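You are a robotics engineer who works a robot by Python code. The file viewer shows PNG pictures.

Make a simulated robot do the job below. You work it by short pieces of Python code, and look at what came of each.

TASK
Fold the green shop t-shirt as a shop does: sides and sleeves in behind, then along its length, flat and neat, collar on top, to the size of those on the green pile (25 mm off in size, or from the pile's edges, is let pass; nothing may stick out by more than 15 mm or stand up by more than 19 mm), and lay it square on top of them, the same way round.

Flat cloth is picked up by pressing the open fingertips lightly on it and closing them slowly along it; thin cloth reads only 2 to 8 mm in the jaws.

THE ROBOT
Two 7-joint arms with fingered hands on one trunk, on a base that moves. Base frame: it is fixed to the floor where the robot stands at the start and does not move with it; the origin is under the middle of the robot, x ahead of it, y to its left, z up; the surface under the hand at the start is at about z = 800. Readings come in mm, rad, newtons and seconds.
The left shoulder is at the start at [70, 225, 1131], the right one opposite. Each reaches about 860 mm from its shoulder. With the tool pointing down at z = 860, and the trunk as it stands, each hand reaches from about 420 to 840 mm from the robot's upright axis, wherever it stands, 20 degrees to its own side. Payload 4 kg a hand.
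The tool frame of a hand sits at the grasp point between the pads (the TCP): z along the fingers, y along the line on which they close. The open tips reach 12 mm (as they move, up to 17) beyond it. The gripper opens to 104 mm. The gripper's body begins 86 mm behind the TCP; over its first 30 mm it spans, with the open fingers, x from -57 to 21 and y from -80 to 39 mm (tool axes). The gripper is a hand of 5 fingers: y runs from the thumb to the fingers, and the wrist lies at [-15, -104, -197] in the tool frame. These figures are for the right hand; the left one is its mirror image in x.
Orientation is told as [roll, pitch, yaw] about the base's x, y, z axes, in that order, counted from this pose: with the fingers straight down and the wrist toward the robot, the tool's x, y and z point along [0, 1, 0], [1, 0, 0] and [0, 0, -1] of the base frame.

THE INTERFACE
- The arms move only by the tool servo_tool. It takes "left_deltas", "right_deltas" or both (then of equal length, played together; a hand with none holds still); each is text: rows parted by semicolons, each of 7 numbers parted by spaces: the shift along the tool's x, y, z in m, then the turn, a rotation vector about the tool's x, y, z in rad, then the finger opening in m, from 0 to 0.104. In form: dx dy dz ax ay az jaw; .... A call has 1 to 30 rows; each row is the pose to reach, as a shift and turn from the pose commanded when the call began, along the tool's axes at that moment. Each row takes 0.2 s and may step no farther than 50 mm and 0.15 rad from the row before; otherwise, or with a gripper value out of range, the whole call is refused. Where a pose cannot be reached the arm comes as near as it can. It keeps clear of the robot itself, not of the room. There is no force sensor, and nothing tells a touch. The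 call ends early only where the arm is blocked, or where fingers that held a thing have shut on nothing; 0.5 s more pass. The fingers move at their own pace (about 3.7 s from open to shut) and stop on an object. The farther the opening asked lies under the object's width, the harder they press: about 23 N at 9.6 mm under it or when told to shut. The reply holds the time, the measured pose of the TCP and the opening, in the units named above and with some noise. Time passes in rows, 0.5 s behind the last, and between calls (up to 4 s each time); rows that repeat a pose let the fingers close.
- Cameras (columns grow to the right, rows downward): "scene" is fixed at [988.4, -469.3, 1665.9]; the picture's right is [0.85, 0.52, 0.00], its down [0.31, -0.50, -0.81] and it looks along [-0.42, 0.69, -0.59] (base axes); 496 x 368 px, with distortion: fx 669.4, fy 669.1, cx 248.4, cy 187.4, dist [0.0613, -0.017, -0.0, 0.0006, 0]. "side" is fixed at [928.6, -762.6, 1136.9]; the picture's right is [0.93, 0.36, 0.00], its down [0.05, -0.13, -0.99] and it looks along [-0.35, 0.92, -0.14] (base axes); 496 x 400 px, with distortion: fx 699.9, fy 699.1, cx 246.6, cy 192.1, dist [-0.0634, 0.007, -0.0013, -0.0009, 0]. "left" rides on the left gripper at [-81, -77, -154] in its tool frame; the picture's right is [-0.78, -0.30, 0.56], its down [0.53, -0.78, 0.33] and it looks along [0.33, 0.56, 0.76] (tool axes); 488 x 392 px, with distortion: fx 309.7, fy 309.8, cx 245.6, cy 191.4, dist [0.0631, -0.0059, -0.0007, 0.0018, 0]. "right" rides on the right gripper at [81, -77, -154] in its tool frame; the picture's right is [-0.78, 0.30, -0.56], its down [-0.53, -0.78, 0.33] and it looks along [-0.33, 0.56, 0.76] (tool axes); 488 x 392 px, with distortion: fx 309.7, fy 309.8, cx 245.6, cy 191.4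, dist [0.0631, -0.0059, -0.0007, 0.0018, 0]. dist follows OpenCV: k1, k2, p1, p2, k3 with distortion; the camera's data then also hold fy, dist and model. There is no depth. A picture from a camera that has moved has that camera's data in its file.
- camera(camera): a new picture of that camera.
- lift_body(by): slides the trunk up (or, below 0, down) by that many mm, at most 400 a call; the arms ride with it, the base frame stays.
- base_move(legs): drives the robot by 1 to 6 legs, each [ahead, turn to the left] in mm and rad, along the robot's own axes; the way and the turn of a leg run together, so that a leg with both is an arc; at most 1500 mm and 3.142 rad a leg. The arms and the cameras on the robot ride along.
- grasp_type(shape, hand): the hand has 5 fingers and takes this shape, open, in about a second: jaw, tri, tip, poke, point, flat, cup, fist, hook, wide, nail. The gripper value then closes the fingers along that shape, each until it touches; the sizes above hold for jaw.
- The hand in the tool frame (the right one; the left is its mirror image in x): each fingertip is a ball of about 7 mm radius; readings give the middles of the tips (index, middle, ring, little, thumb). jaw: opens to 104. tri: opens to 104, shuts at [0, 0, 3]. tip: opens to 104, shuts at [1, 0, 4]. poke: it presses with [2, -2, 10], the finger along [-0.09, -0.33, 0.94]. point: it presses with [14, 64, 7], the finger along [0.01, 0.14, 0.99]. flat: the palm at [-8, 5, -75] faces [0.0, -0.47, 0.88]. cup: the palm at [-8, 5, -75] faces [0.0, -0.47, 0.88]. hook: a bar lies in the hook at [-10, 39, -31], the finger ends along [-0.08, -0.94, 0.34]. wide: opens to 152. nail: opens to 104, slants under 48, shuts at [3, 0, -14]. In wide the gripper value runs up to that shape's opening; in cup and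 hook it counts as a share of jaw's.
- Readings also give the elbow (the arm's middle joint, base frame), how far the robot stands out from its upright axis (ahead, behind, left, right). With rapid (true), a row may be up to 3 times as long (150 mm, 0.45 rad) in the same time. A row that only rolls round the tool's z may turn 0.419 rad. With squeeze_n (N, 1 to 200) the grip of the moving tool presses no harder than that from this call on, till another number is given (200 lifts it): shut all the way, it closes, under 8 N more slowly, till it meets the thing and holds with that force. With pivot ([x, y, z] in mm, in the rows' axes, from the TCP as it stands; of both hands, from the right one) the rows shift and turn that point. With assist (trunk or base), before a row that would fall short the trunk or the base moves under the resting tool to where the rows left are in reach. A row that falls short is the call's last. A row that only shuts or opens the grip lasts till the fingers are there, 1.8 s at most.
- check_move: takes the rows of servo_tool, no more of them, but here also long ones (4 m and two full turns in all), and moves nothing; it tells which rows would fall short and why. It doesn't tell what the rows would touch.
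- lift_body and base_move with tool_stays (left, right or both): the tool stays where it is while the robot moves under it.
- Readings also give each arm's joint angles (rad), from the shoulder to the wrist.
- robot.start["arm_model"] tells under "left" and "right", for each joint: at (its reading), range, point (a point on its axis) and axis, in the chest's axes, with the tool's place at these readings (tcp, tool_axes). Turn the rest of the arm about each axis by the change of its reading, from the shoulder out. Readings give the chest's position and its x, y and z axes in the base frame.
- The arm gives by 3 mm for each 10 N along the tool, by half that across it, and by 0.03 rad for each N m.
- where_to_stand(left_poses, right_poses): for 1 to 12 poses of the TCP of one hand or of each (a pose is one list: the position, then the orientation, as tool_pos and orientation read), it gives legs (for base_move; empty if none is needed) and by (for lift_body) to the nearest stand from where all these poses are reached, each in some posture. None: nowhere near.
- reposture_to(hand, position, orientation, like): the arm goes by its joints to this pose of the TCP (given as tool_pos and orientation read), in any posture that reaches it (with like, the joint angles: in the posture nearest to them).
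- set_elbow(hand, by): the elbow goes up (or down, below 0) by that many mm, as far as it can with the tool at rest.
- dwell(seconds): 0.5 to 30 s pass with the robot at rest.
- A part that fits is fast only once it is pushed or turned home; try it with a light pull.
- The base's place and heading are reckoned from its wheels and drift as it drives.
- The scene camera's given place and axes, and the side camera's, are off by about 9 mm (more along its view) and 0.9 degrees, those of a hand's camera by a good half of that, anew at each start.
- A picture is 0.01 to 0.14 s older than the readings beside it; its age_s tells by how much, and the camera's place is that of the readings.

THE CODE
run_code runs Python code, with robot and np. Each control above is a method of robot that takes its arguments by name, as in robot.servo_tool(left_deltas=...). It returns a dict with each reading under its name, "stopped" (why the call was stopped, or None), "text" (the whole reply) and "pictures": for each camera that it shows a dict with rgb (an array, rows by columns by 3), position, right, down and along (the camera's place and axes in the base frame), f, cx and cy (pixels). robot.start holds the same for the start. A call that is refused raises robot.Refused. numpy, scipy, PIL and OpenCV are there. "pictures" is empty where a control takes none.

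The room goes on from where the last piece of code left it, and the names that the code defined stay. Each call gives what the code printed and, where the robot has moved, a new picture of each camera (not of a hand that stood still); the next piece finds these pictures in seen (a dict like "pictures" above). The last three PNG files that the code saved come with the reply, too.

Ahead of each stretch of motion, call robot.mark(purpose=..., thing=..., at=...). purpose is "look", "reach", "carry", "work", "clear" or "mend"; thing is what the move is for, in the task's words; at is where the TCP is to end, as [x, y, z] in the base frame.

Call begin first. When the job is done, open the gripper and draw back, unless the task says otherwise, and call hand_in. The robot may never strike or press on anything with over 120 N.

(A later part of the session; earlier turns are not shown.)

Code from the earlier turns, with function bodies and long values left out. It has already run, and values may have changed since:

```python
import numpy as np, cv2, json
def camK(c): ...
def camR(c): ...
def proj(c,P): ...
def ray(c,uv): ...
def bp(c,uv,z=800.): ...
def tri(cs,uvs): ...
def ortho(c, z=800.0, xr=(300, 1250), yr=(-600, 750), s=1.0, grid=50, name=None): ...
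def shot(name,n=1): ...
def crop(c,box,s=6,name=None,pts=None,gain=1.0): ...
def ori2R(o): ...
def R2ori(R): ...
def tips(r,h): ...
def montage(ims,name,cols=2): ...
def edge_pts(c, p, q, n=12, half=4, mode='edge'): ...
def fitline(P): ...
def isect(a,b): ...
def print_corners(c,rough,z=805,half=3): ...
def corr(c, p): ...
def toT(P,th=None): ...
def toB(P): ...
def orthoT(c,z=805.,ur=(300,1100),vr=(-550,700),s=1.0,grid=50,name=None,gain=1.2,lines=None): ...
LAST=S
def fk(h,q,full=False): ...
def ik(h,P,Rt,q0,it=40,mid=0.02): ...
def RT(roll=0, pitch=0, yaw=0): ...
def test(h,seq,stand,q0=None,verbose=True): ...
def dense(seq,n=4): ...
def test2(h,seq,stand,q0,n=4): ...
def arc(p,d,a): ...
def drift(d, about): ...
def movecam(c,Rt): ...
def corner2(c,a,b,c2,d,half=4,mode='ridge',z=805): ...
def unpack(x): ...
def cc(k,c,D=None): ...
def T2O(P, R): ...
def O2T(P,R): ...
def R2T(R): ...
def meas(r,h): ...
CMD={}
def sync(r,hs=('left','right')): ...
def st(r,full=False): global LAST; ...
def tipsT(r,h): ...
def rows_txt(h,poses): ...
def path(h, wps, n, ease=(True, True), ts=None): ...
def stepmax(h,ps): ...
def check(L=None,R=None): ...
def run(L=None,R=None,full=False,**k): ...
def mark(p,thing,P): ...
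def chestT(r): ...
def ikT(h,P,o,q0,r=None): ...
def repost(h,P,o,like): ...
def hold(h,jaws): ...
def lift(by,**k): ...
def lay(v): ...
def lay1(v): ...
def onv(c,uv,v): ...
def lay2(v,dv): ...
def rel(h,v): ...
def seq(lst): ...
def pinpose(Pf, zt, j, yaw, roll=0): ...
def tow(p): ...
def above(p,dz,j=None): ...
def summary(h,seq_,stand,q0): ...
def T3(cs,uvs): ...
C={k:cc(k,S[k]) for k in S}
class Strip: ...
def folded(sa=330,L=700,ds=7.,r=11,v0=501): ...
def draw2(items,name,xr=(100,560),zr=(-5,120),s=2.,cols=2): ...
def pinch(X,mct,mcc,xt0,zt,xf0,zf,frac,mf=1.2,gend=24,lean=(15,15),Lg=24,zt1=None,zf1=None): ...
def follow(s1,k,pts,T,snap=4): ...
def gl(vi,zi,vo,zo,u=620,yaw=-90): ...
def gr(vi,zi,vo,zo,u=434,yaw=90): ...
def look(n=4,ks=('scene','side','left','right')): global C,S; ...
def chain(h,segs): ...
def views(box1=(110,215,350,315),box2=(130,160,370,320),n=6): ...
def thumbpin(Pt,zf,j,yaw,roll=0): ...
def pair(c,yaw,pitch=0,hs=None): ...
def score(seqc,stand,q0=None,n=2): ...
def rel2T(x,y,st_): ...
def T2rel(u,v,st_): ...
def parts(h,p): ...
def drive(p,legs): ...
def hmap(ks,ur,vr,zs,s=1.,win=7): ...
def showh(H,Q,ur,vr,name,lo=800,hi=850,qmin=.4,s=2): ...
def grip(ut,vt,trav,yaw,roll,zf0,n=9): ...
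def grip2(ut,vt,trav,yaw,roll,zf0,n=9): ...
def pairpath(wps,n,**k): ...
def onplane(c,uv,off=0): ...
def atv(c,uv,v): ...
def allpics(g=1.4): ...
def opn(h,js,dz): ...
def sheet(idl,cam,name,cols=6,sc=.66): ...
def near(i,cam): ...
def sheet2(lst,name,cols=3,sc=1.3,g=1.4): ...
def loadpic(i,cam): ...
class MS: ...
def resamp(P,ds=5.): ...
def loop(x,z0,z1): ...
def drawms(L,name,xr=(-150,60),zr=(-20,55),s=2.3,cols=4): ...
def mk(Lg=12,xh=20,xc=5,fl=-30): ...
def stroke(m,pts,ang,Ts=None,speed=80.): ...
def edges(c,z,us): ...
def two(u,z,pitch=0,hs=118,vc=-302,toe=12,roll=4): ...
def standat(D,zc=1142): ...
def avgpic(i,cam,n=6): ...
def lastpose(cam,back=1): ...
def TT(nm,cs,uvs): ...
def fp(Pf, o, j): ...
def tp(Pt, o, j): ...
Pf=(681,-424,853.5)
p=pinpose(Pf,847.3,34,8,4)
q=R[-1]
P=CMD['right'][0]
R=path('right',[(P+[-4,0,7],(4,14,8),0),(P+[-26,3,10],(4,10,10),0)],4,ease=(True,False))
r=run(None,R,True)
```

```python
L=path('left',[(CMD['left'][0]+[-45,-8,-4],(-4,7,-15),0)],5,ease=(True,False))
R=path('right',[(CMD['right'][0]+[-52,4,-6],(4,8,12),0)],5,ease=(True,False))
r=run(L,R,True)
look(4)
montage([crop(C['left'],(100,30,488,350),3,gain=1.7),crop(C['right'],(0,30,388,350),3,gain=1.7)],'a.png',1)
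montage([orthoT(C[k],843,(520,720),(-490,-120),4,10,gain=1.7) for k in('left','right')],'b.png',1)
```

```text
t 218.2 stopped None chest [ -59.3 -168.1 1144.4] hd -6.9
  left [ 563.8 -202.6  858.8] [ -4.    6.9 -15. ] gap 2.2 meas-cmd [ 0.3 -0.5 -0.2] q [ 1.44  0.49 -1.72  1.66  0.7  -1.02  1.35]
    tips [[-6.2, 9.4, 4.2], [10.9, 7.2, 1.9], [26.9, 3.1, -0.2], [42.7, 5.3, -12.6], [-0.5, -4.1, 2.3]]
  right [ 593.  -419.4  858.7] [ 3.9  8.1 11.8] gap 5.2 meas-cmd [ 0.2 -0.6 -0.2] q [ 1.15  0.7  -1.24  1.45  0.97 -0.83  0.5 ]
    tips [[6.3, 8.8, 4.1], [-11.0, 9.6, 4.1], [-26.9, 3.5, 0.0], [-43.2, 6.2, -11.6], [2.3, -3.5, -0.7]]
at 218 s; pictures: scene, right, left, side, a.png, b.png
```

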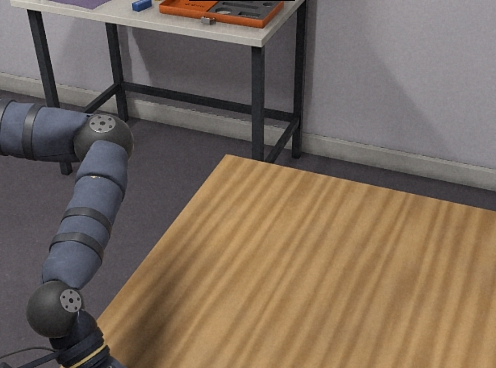

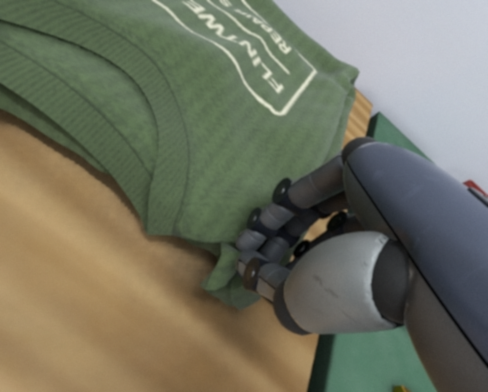

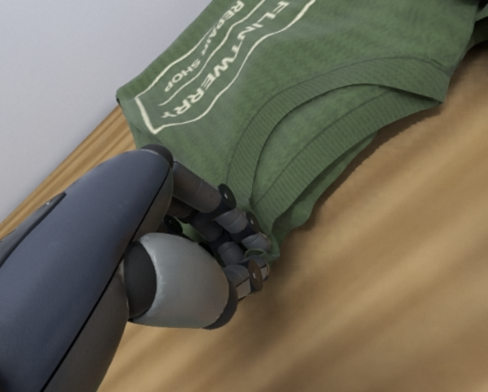

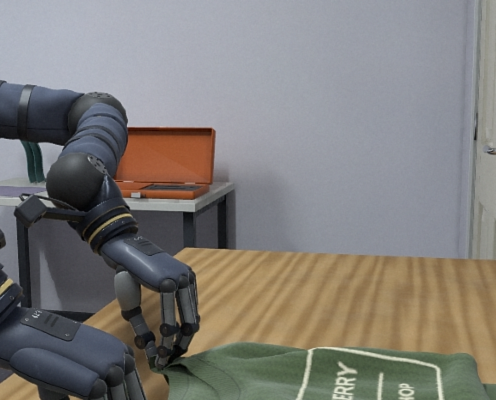

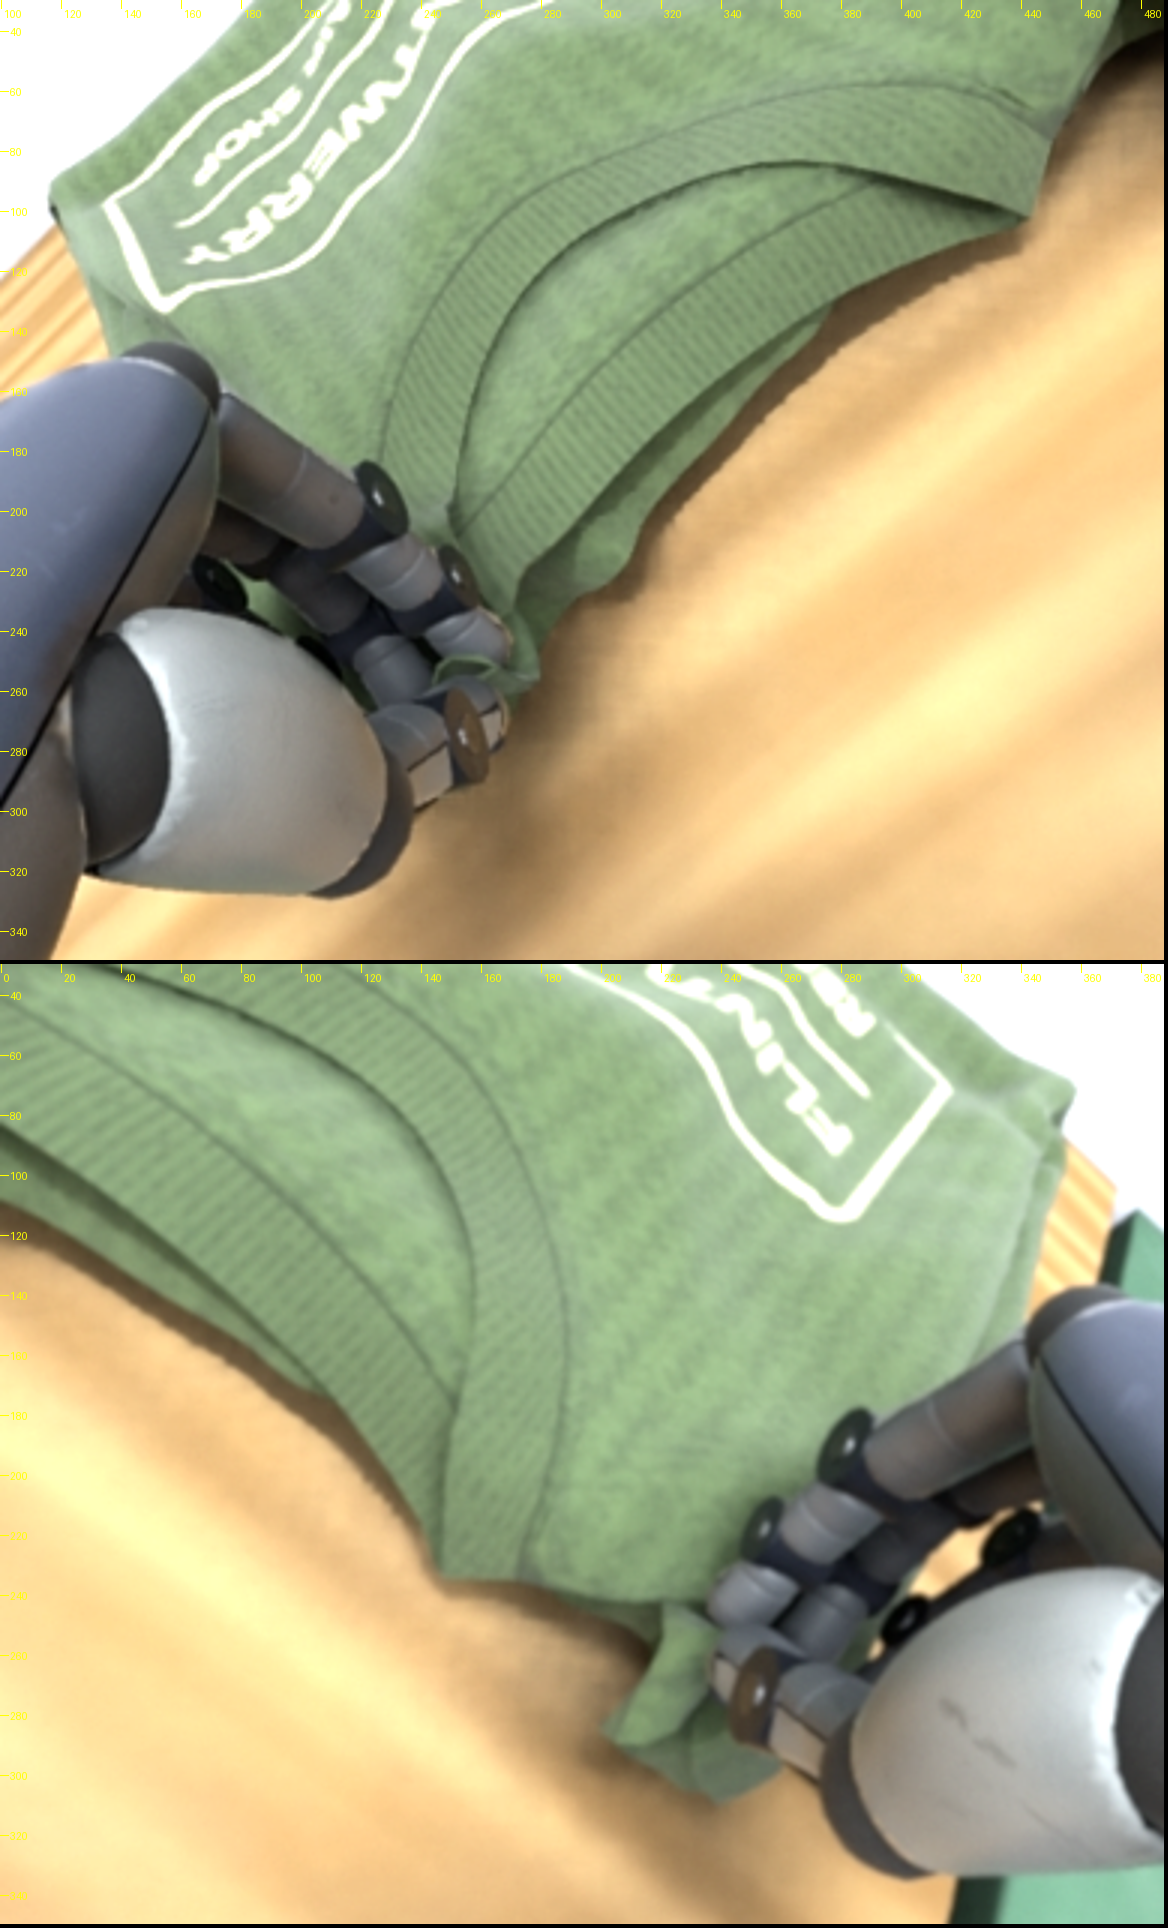

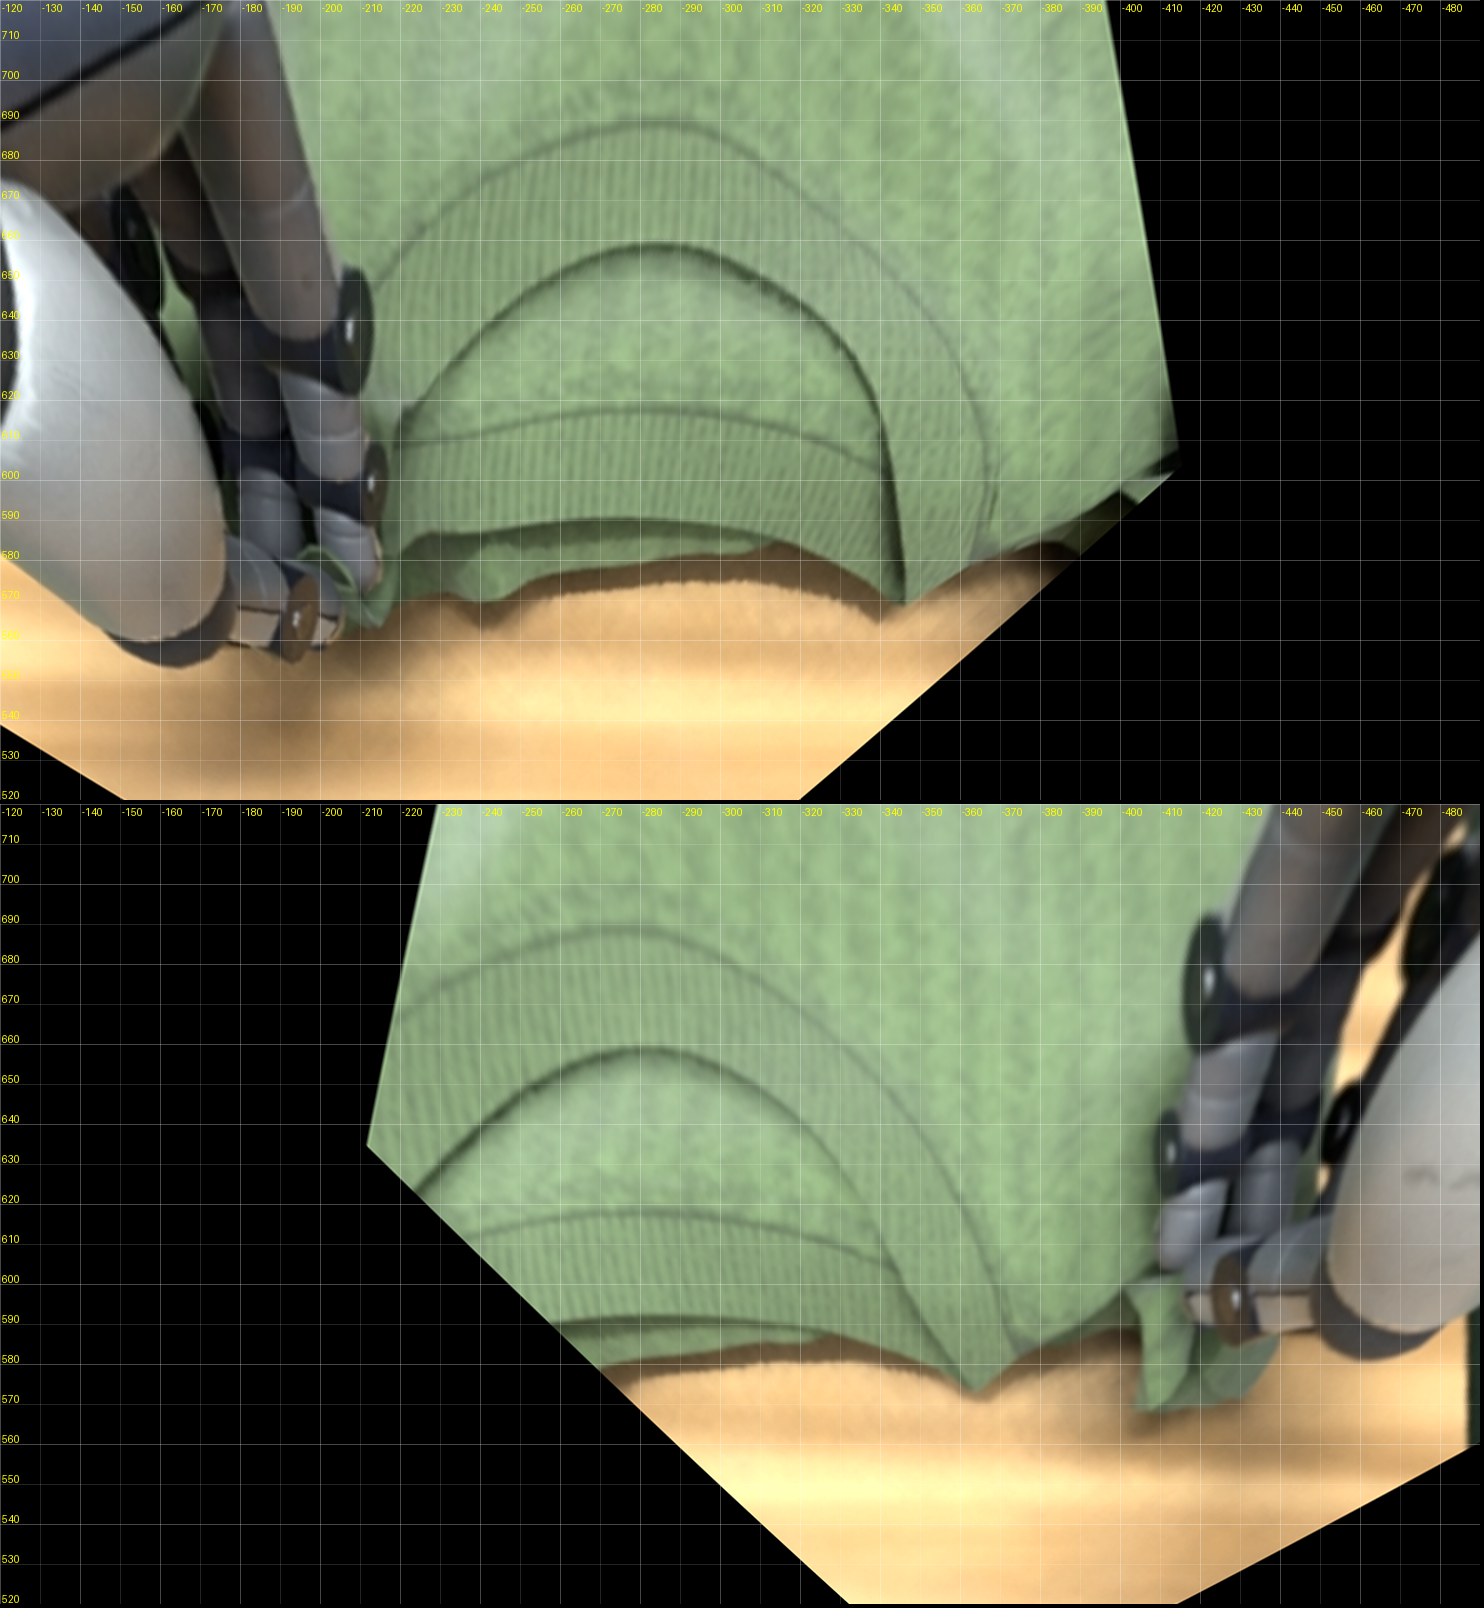

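```python
L=path('left',[((470,-205,826),(-4,3,-15),0),((316,-207,816),(-4,0,-15),0)],13,ease=(False,True))
R=path('right',[((499,-419,826),(4,3,12),0),((345,-419,816),(4,0,12),0)],13,ease=(False,True))
check(L,R)
Q0={h:np.array(LAST[h+'_joint angles']) for h in('left','right')}
for zc in (1142,1200,1250):
    sq=[two(560,858,7,108,-311),two(330,816,0,108,-311),two(368,818,11,120,-290),two(340,820,20,120,-290),two(420,930,10,120,-295),two(560,950,0,120,-295)]
    print(zc)
    for h in('left','right'): print('  ',h,[(a,float(b)) for a,b in summary(h,[s[h] for s in sq],(-60,-168,-7,zc),Q0[h])])
for zc in (1142,1200,1250):
    sq=[two(700,950,0,120,-298),two(900,900,10,120,-298),two(985,860,15,120,-298),two(985,850,0,120,-298),two(975,1160,0,110,-298),two(680,860,0,110,-298)]
    print(zc)
    for h in('left','right'): print('  ',h,[(a,float(b)) for a,b in summary(h,[s[h] for s in sq],(221,-203,-7,zc),Q0[h])])
```

```text
left 13 rows, max step 23.1 mm 0.018 rad
right 13 rows, max step 23.5 mm 0.022 rad
every row is in reach
left fingertips at the last pose, as now bent (base frame): [[359.0, -157.0, 812.0], [359.0, -140.0, 813.0], [356.0, -123.0, 814.0], [360.0, -107.0, 825.0], [347.0, -149.0, 814.0]]
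right fingertips at the last pose, as now bent (base frame): [[420.0, -344.0, 813.0], [427.0, -360.0, 811.0], [427.0, -377.0, 814.0], [436.0, -392.0, 825.0], [411.0, -353.0, 816.0]]
1142
   left [(0, 0.85), (0, 0.25), (0, 0.21), (0, 0.13), (0, 0.24), (0, 0.64)]
   right [(0, 0.92), (0, 0.19), (0, 0.23), (0, 0.14), (0, 0.29), (0, 0.8)]
1200
   left [(0, 0.86), (0, 0.36), (0, 0.33), (0, 0.27), (0, 0.29), (0, 0.58)]
   right [(0, 1.0), (0, 0.3), (0, 0.35), (0, 0.28), (0, 0.34), (0, 0.87)]
1250
   left [(0, 0.83), (0, 0.47), (0, 0.46), (0, 0.41), (0, 0.35), (0, 0.62)]
   right [(0, 1.09), (0, 0.41), (0, 0.48), (0, 0.42), (0, 0.4), (0, 0.95)]
1142
   left [(0, 0.28), (0, 0.93), (0, 0.83), (0, 0.68), (0, 0.56), (0, 0.28)]
   right [(0, 0.37), (0, 1.0), (0, 0.75), (0, 0.38), (17, 0.02), (0, 0.34)]
1200
   left [(0, 0.3), (0, 0.97), (0, 0.78), (0, 0.63), (0, 0.64), (0, 0.35)]
   right [(0, 0.39), (0, 0.97), (0, 0.69), (6, 0.02), (1222, 0.02), (988, 0.02)]
1250
   left [(0, 0.35), (0, 0.94), (0, 0.73), (0, 0.56), (0, 0.68), (0, 0.44)]
   right [(0, 0.43), (0, 0.93), (0, 0.55), (75, 0.02), (506, 0.02), (648, 0.02)]
at 218 s; pictures: scene, side
```

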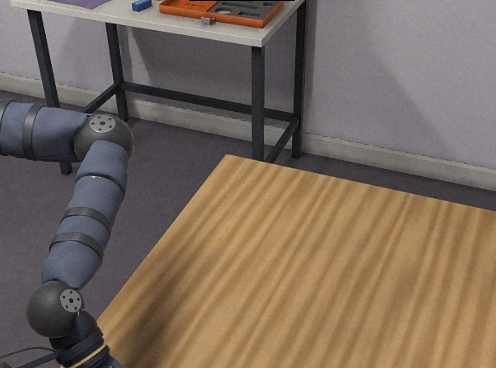

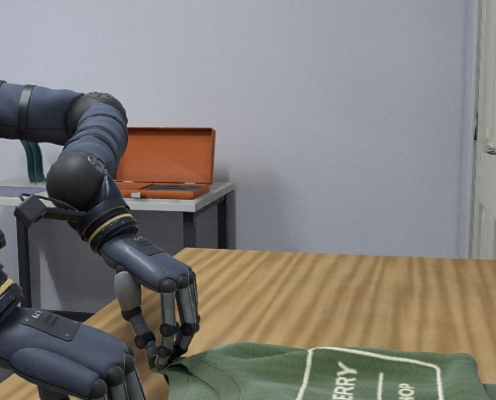

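```python
L=path('left',[((470,-205,828),(-4,3,-15),0),((318,-207,819),(-4,0,-15),0)],13,ease=(False,True))
R=path('right',[((499,-419,828),(4,3,12),0),((347,-419,819),(4,0,12),0)],13,ease=(False,True))
r=run(L,R,True)
look(4)
montage([crop(C['left'],(60,0,488,350),2,gain=1.7),crop(C['right'],(0,0,428,350),2,gain=1.7),crop(C['side'],(0,230,496,400),2,gain=1.5)],'a.png',2)
montage([orthoT(C[k],812,(280,480),(-490,-120),4,10,gain=1.7) for k in('left','right')],'b.png',1)
```

```text
t 221.4 stopped None chest [ -59.6 -168.  1142.3] hd -6.9
  left [ 317.9 -207.6  819.4] [ -4.   -0.1 -15. ] gap 2.2 meas-cmd [-0.1 -0.6  0.4] q [ 1.29  0.44 -1.81  2.29  0.5  -1.56  1.83]
    tips [[-6.2, 9.4, 4.2], [10.9, 7.2, 1.9], [26.9, 3.1, -0.2], [42.7, 5.3, -12.6], [-0.5, -4.1, 2.3]]
  right [ 346.8 -418.8  819.8] [ 3.9  0.1 11.9] gap 4.8 meas-cmd [-0.2  0.2  0.8] q [ 0.88  1.18 -1.28  2.28  0.68 -0.98  0.94]
    tips [[6.3, 8.8, 4.1], [-11.0, 8.2, 2.9], [-26.9, 3.5, 0.0], [-43.2, 6.2, -11.6], [2.0, -3.9, 1.1]]
at 222 s; pictures: scene, right, left, side, a.png, b.png
```

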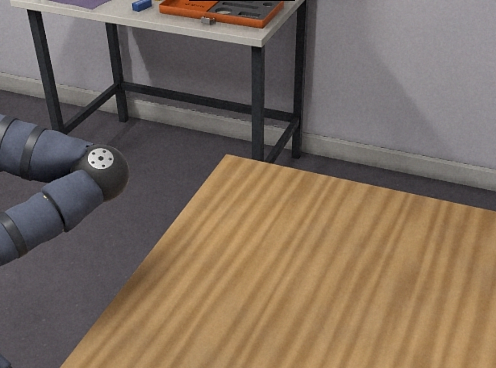

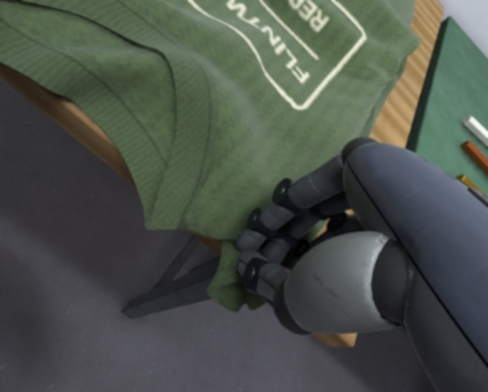

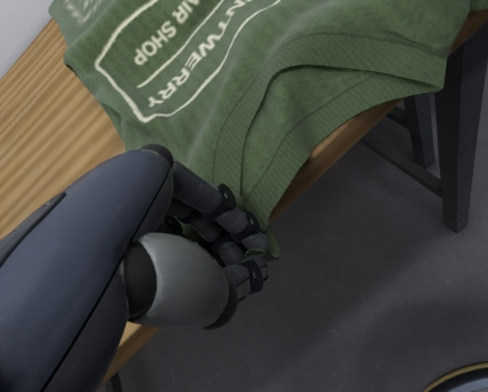

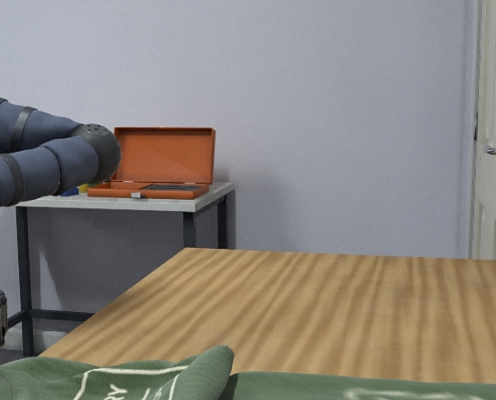

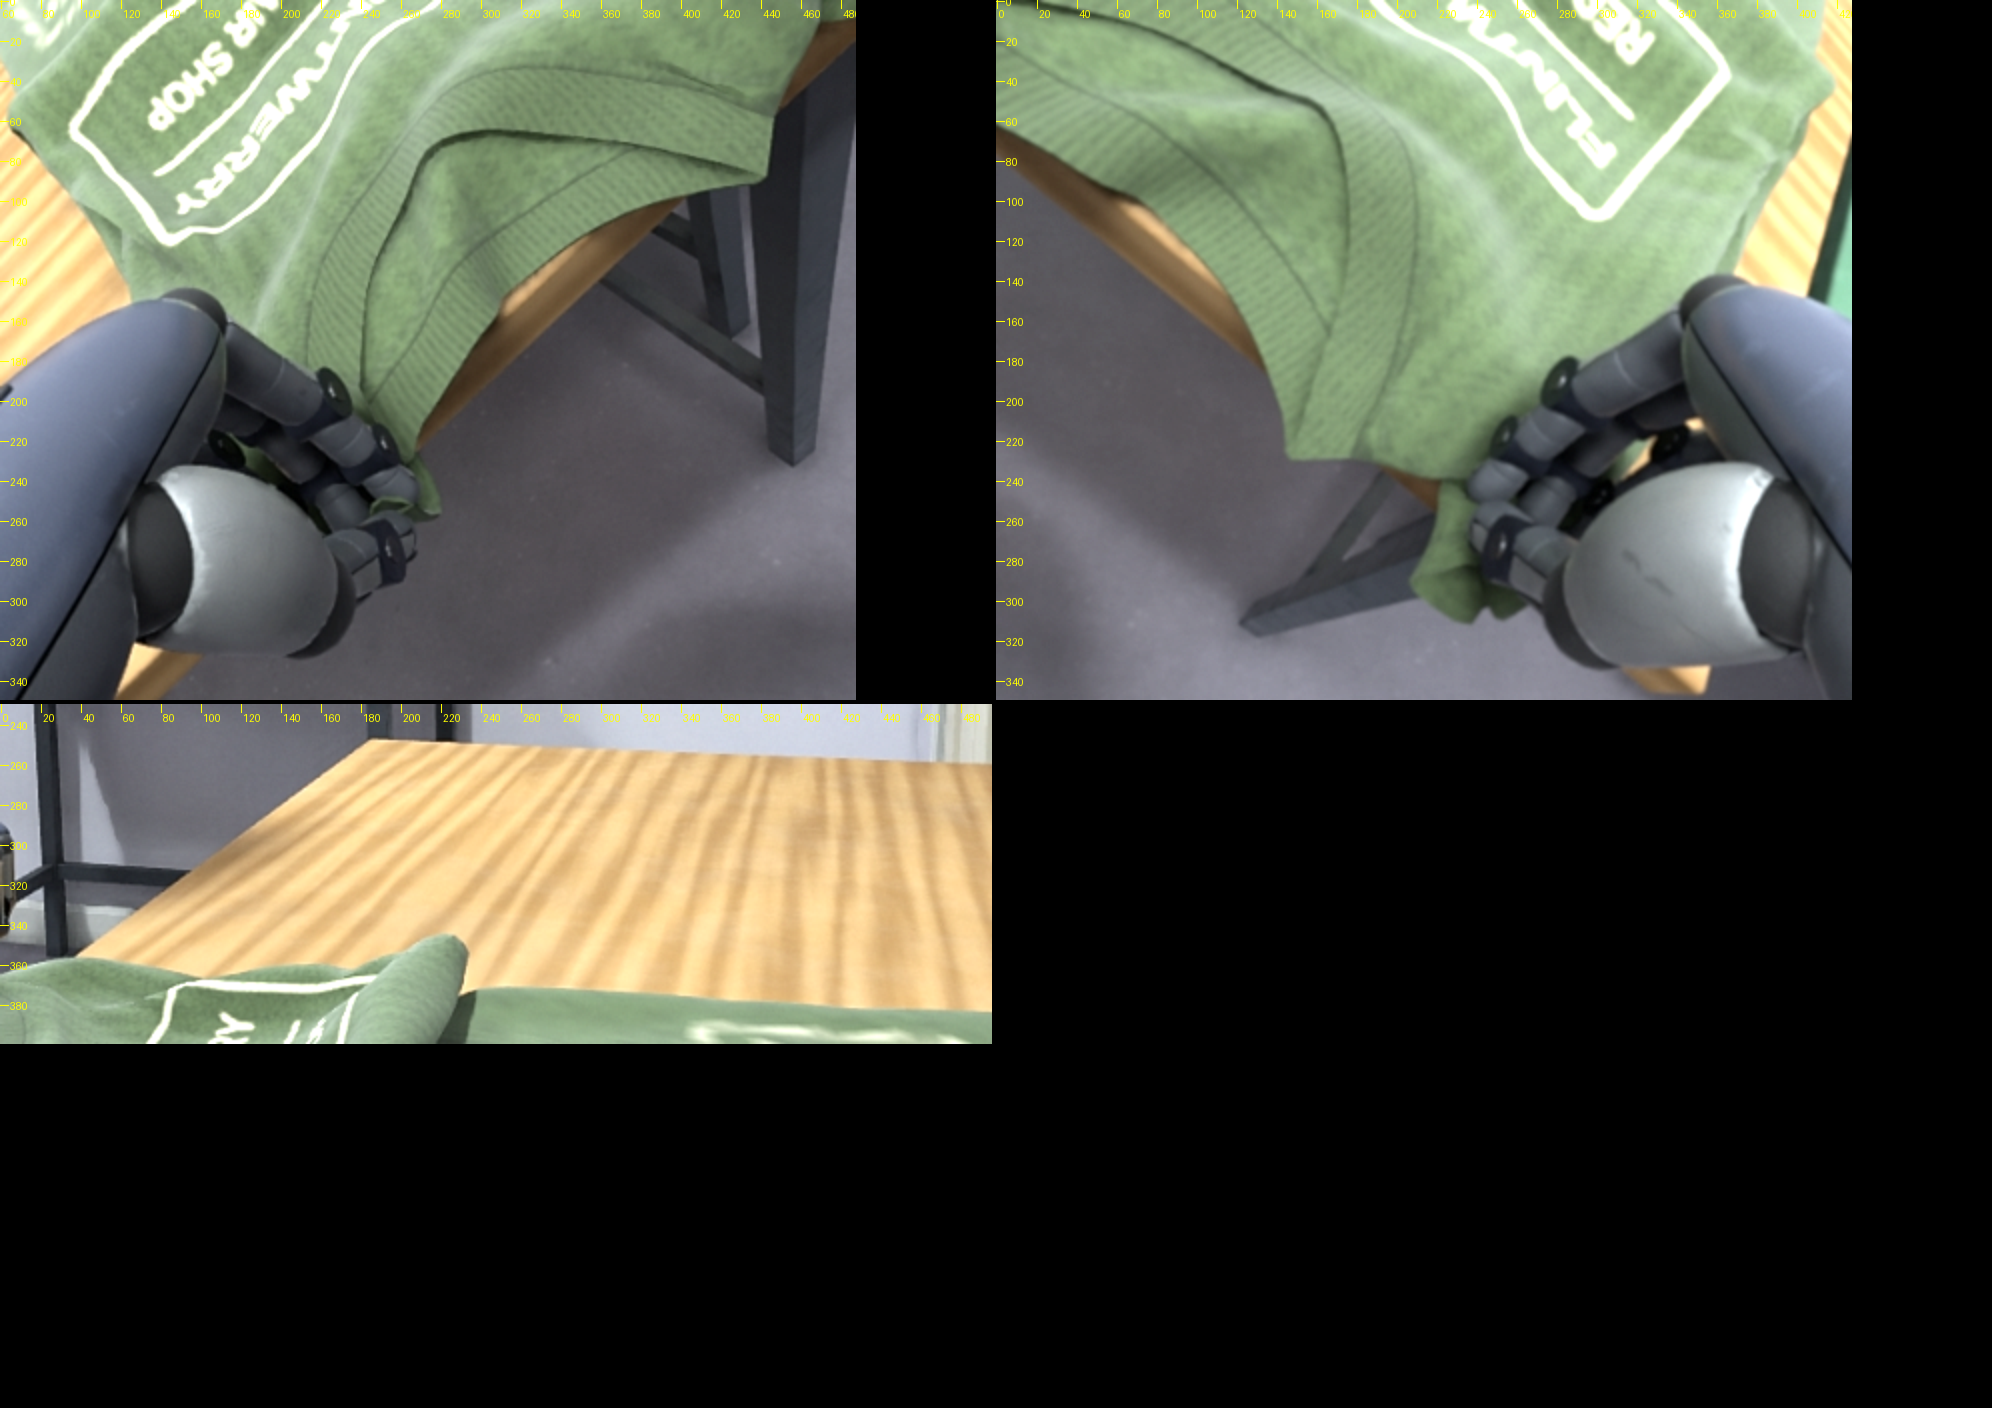

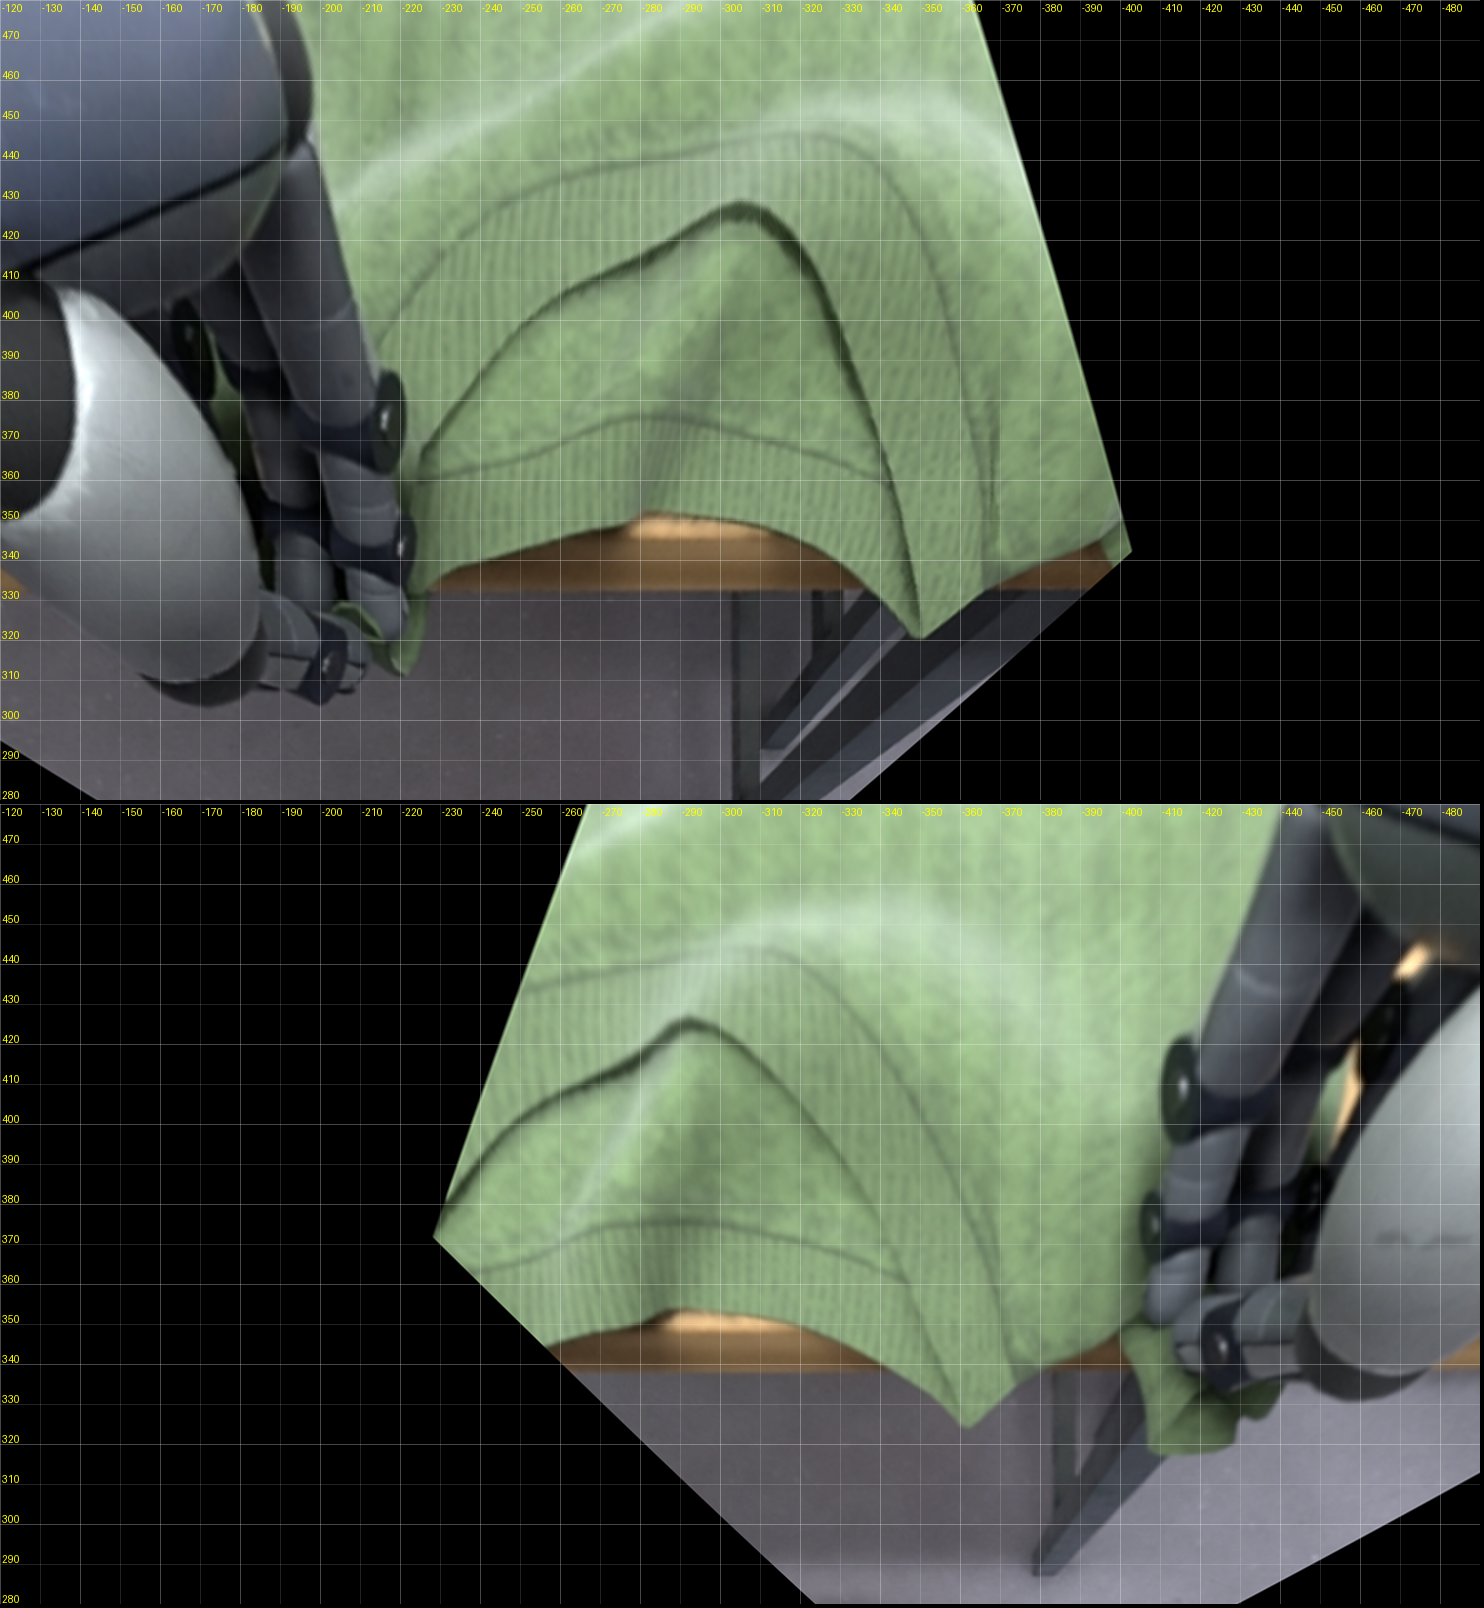

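```python
mark('mend','green t-shirt: take the shoulders to open it',(370,-295,825))
L=hold('left',[6,12,17]); R=hold('right',[6,12,17])
keep=dict(CMD); CMD['left']=list(L[-1]); CMD['right']=list(R[-1])
L+=path('left',[((324,-203,850),(-4,2,-15),32),((362,-183,890),(-4,5,-15),62)],9); R+=path('right',[((349,-419,850),(4,2,13),32),((366,-412,890),(4,5,15),62)],9)
CMD.update(keep); r=run(L,R)
look(6)
montage([crop(C['left'],(0,0,488,392),2,gain=1.6),crop(C['right'],(0,0,488,392),2,gain=1.6)],'a.png',2)
montage([orthoT(C[k],815,(290,520),(-490,-110),4,10,gain=1.7) for k in('left','right')],'b.png',1)
print(tipsT(r,'left').round(),tipsT(r,'right').round())
```

```text
t 225.3 stopped None chest [ -59.6 -168.1 1142.3] hd -6.9
  left [ 362.1 -183.5  889.9] [ -3.8   4.9 -15.1] gap 61.8 meas-cmd [ 0.1 -0.5 -0.1] q [ 1.43  0.57 -1.7   2.36  0.61 -1.53  1.72]
  right [ 366.1 -412.1  890. ] [ 4.3  5.  14.7] gap 61.4 meas-cmd [ 0.1 -0.1 -0. ] q [ 0.99  1.2  -1.18  2.33  0.84 -1.01  0.85]
[[ 397. -200.  890.]
 [ 402. -183.  889.]
 [ 407. -166.  892.]
 [ 412. -152.  903.]
 [ 325. -174.  883.]] [[ 401. -395.  889.]
 [ 406. -413.  888.]
 [ 411. -429.  892.]
 [ 414. -444.  902.]
 [ 329. -422.  883.]]
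at 225 s; pictures: scene, right, left, side, a.png, b.png
```

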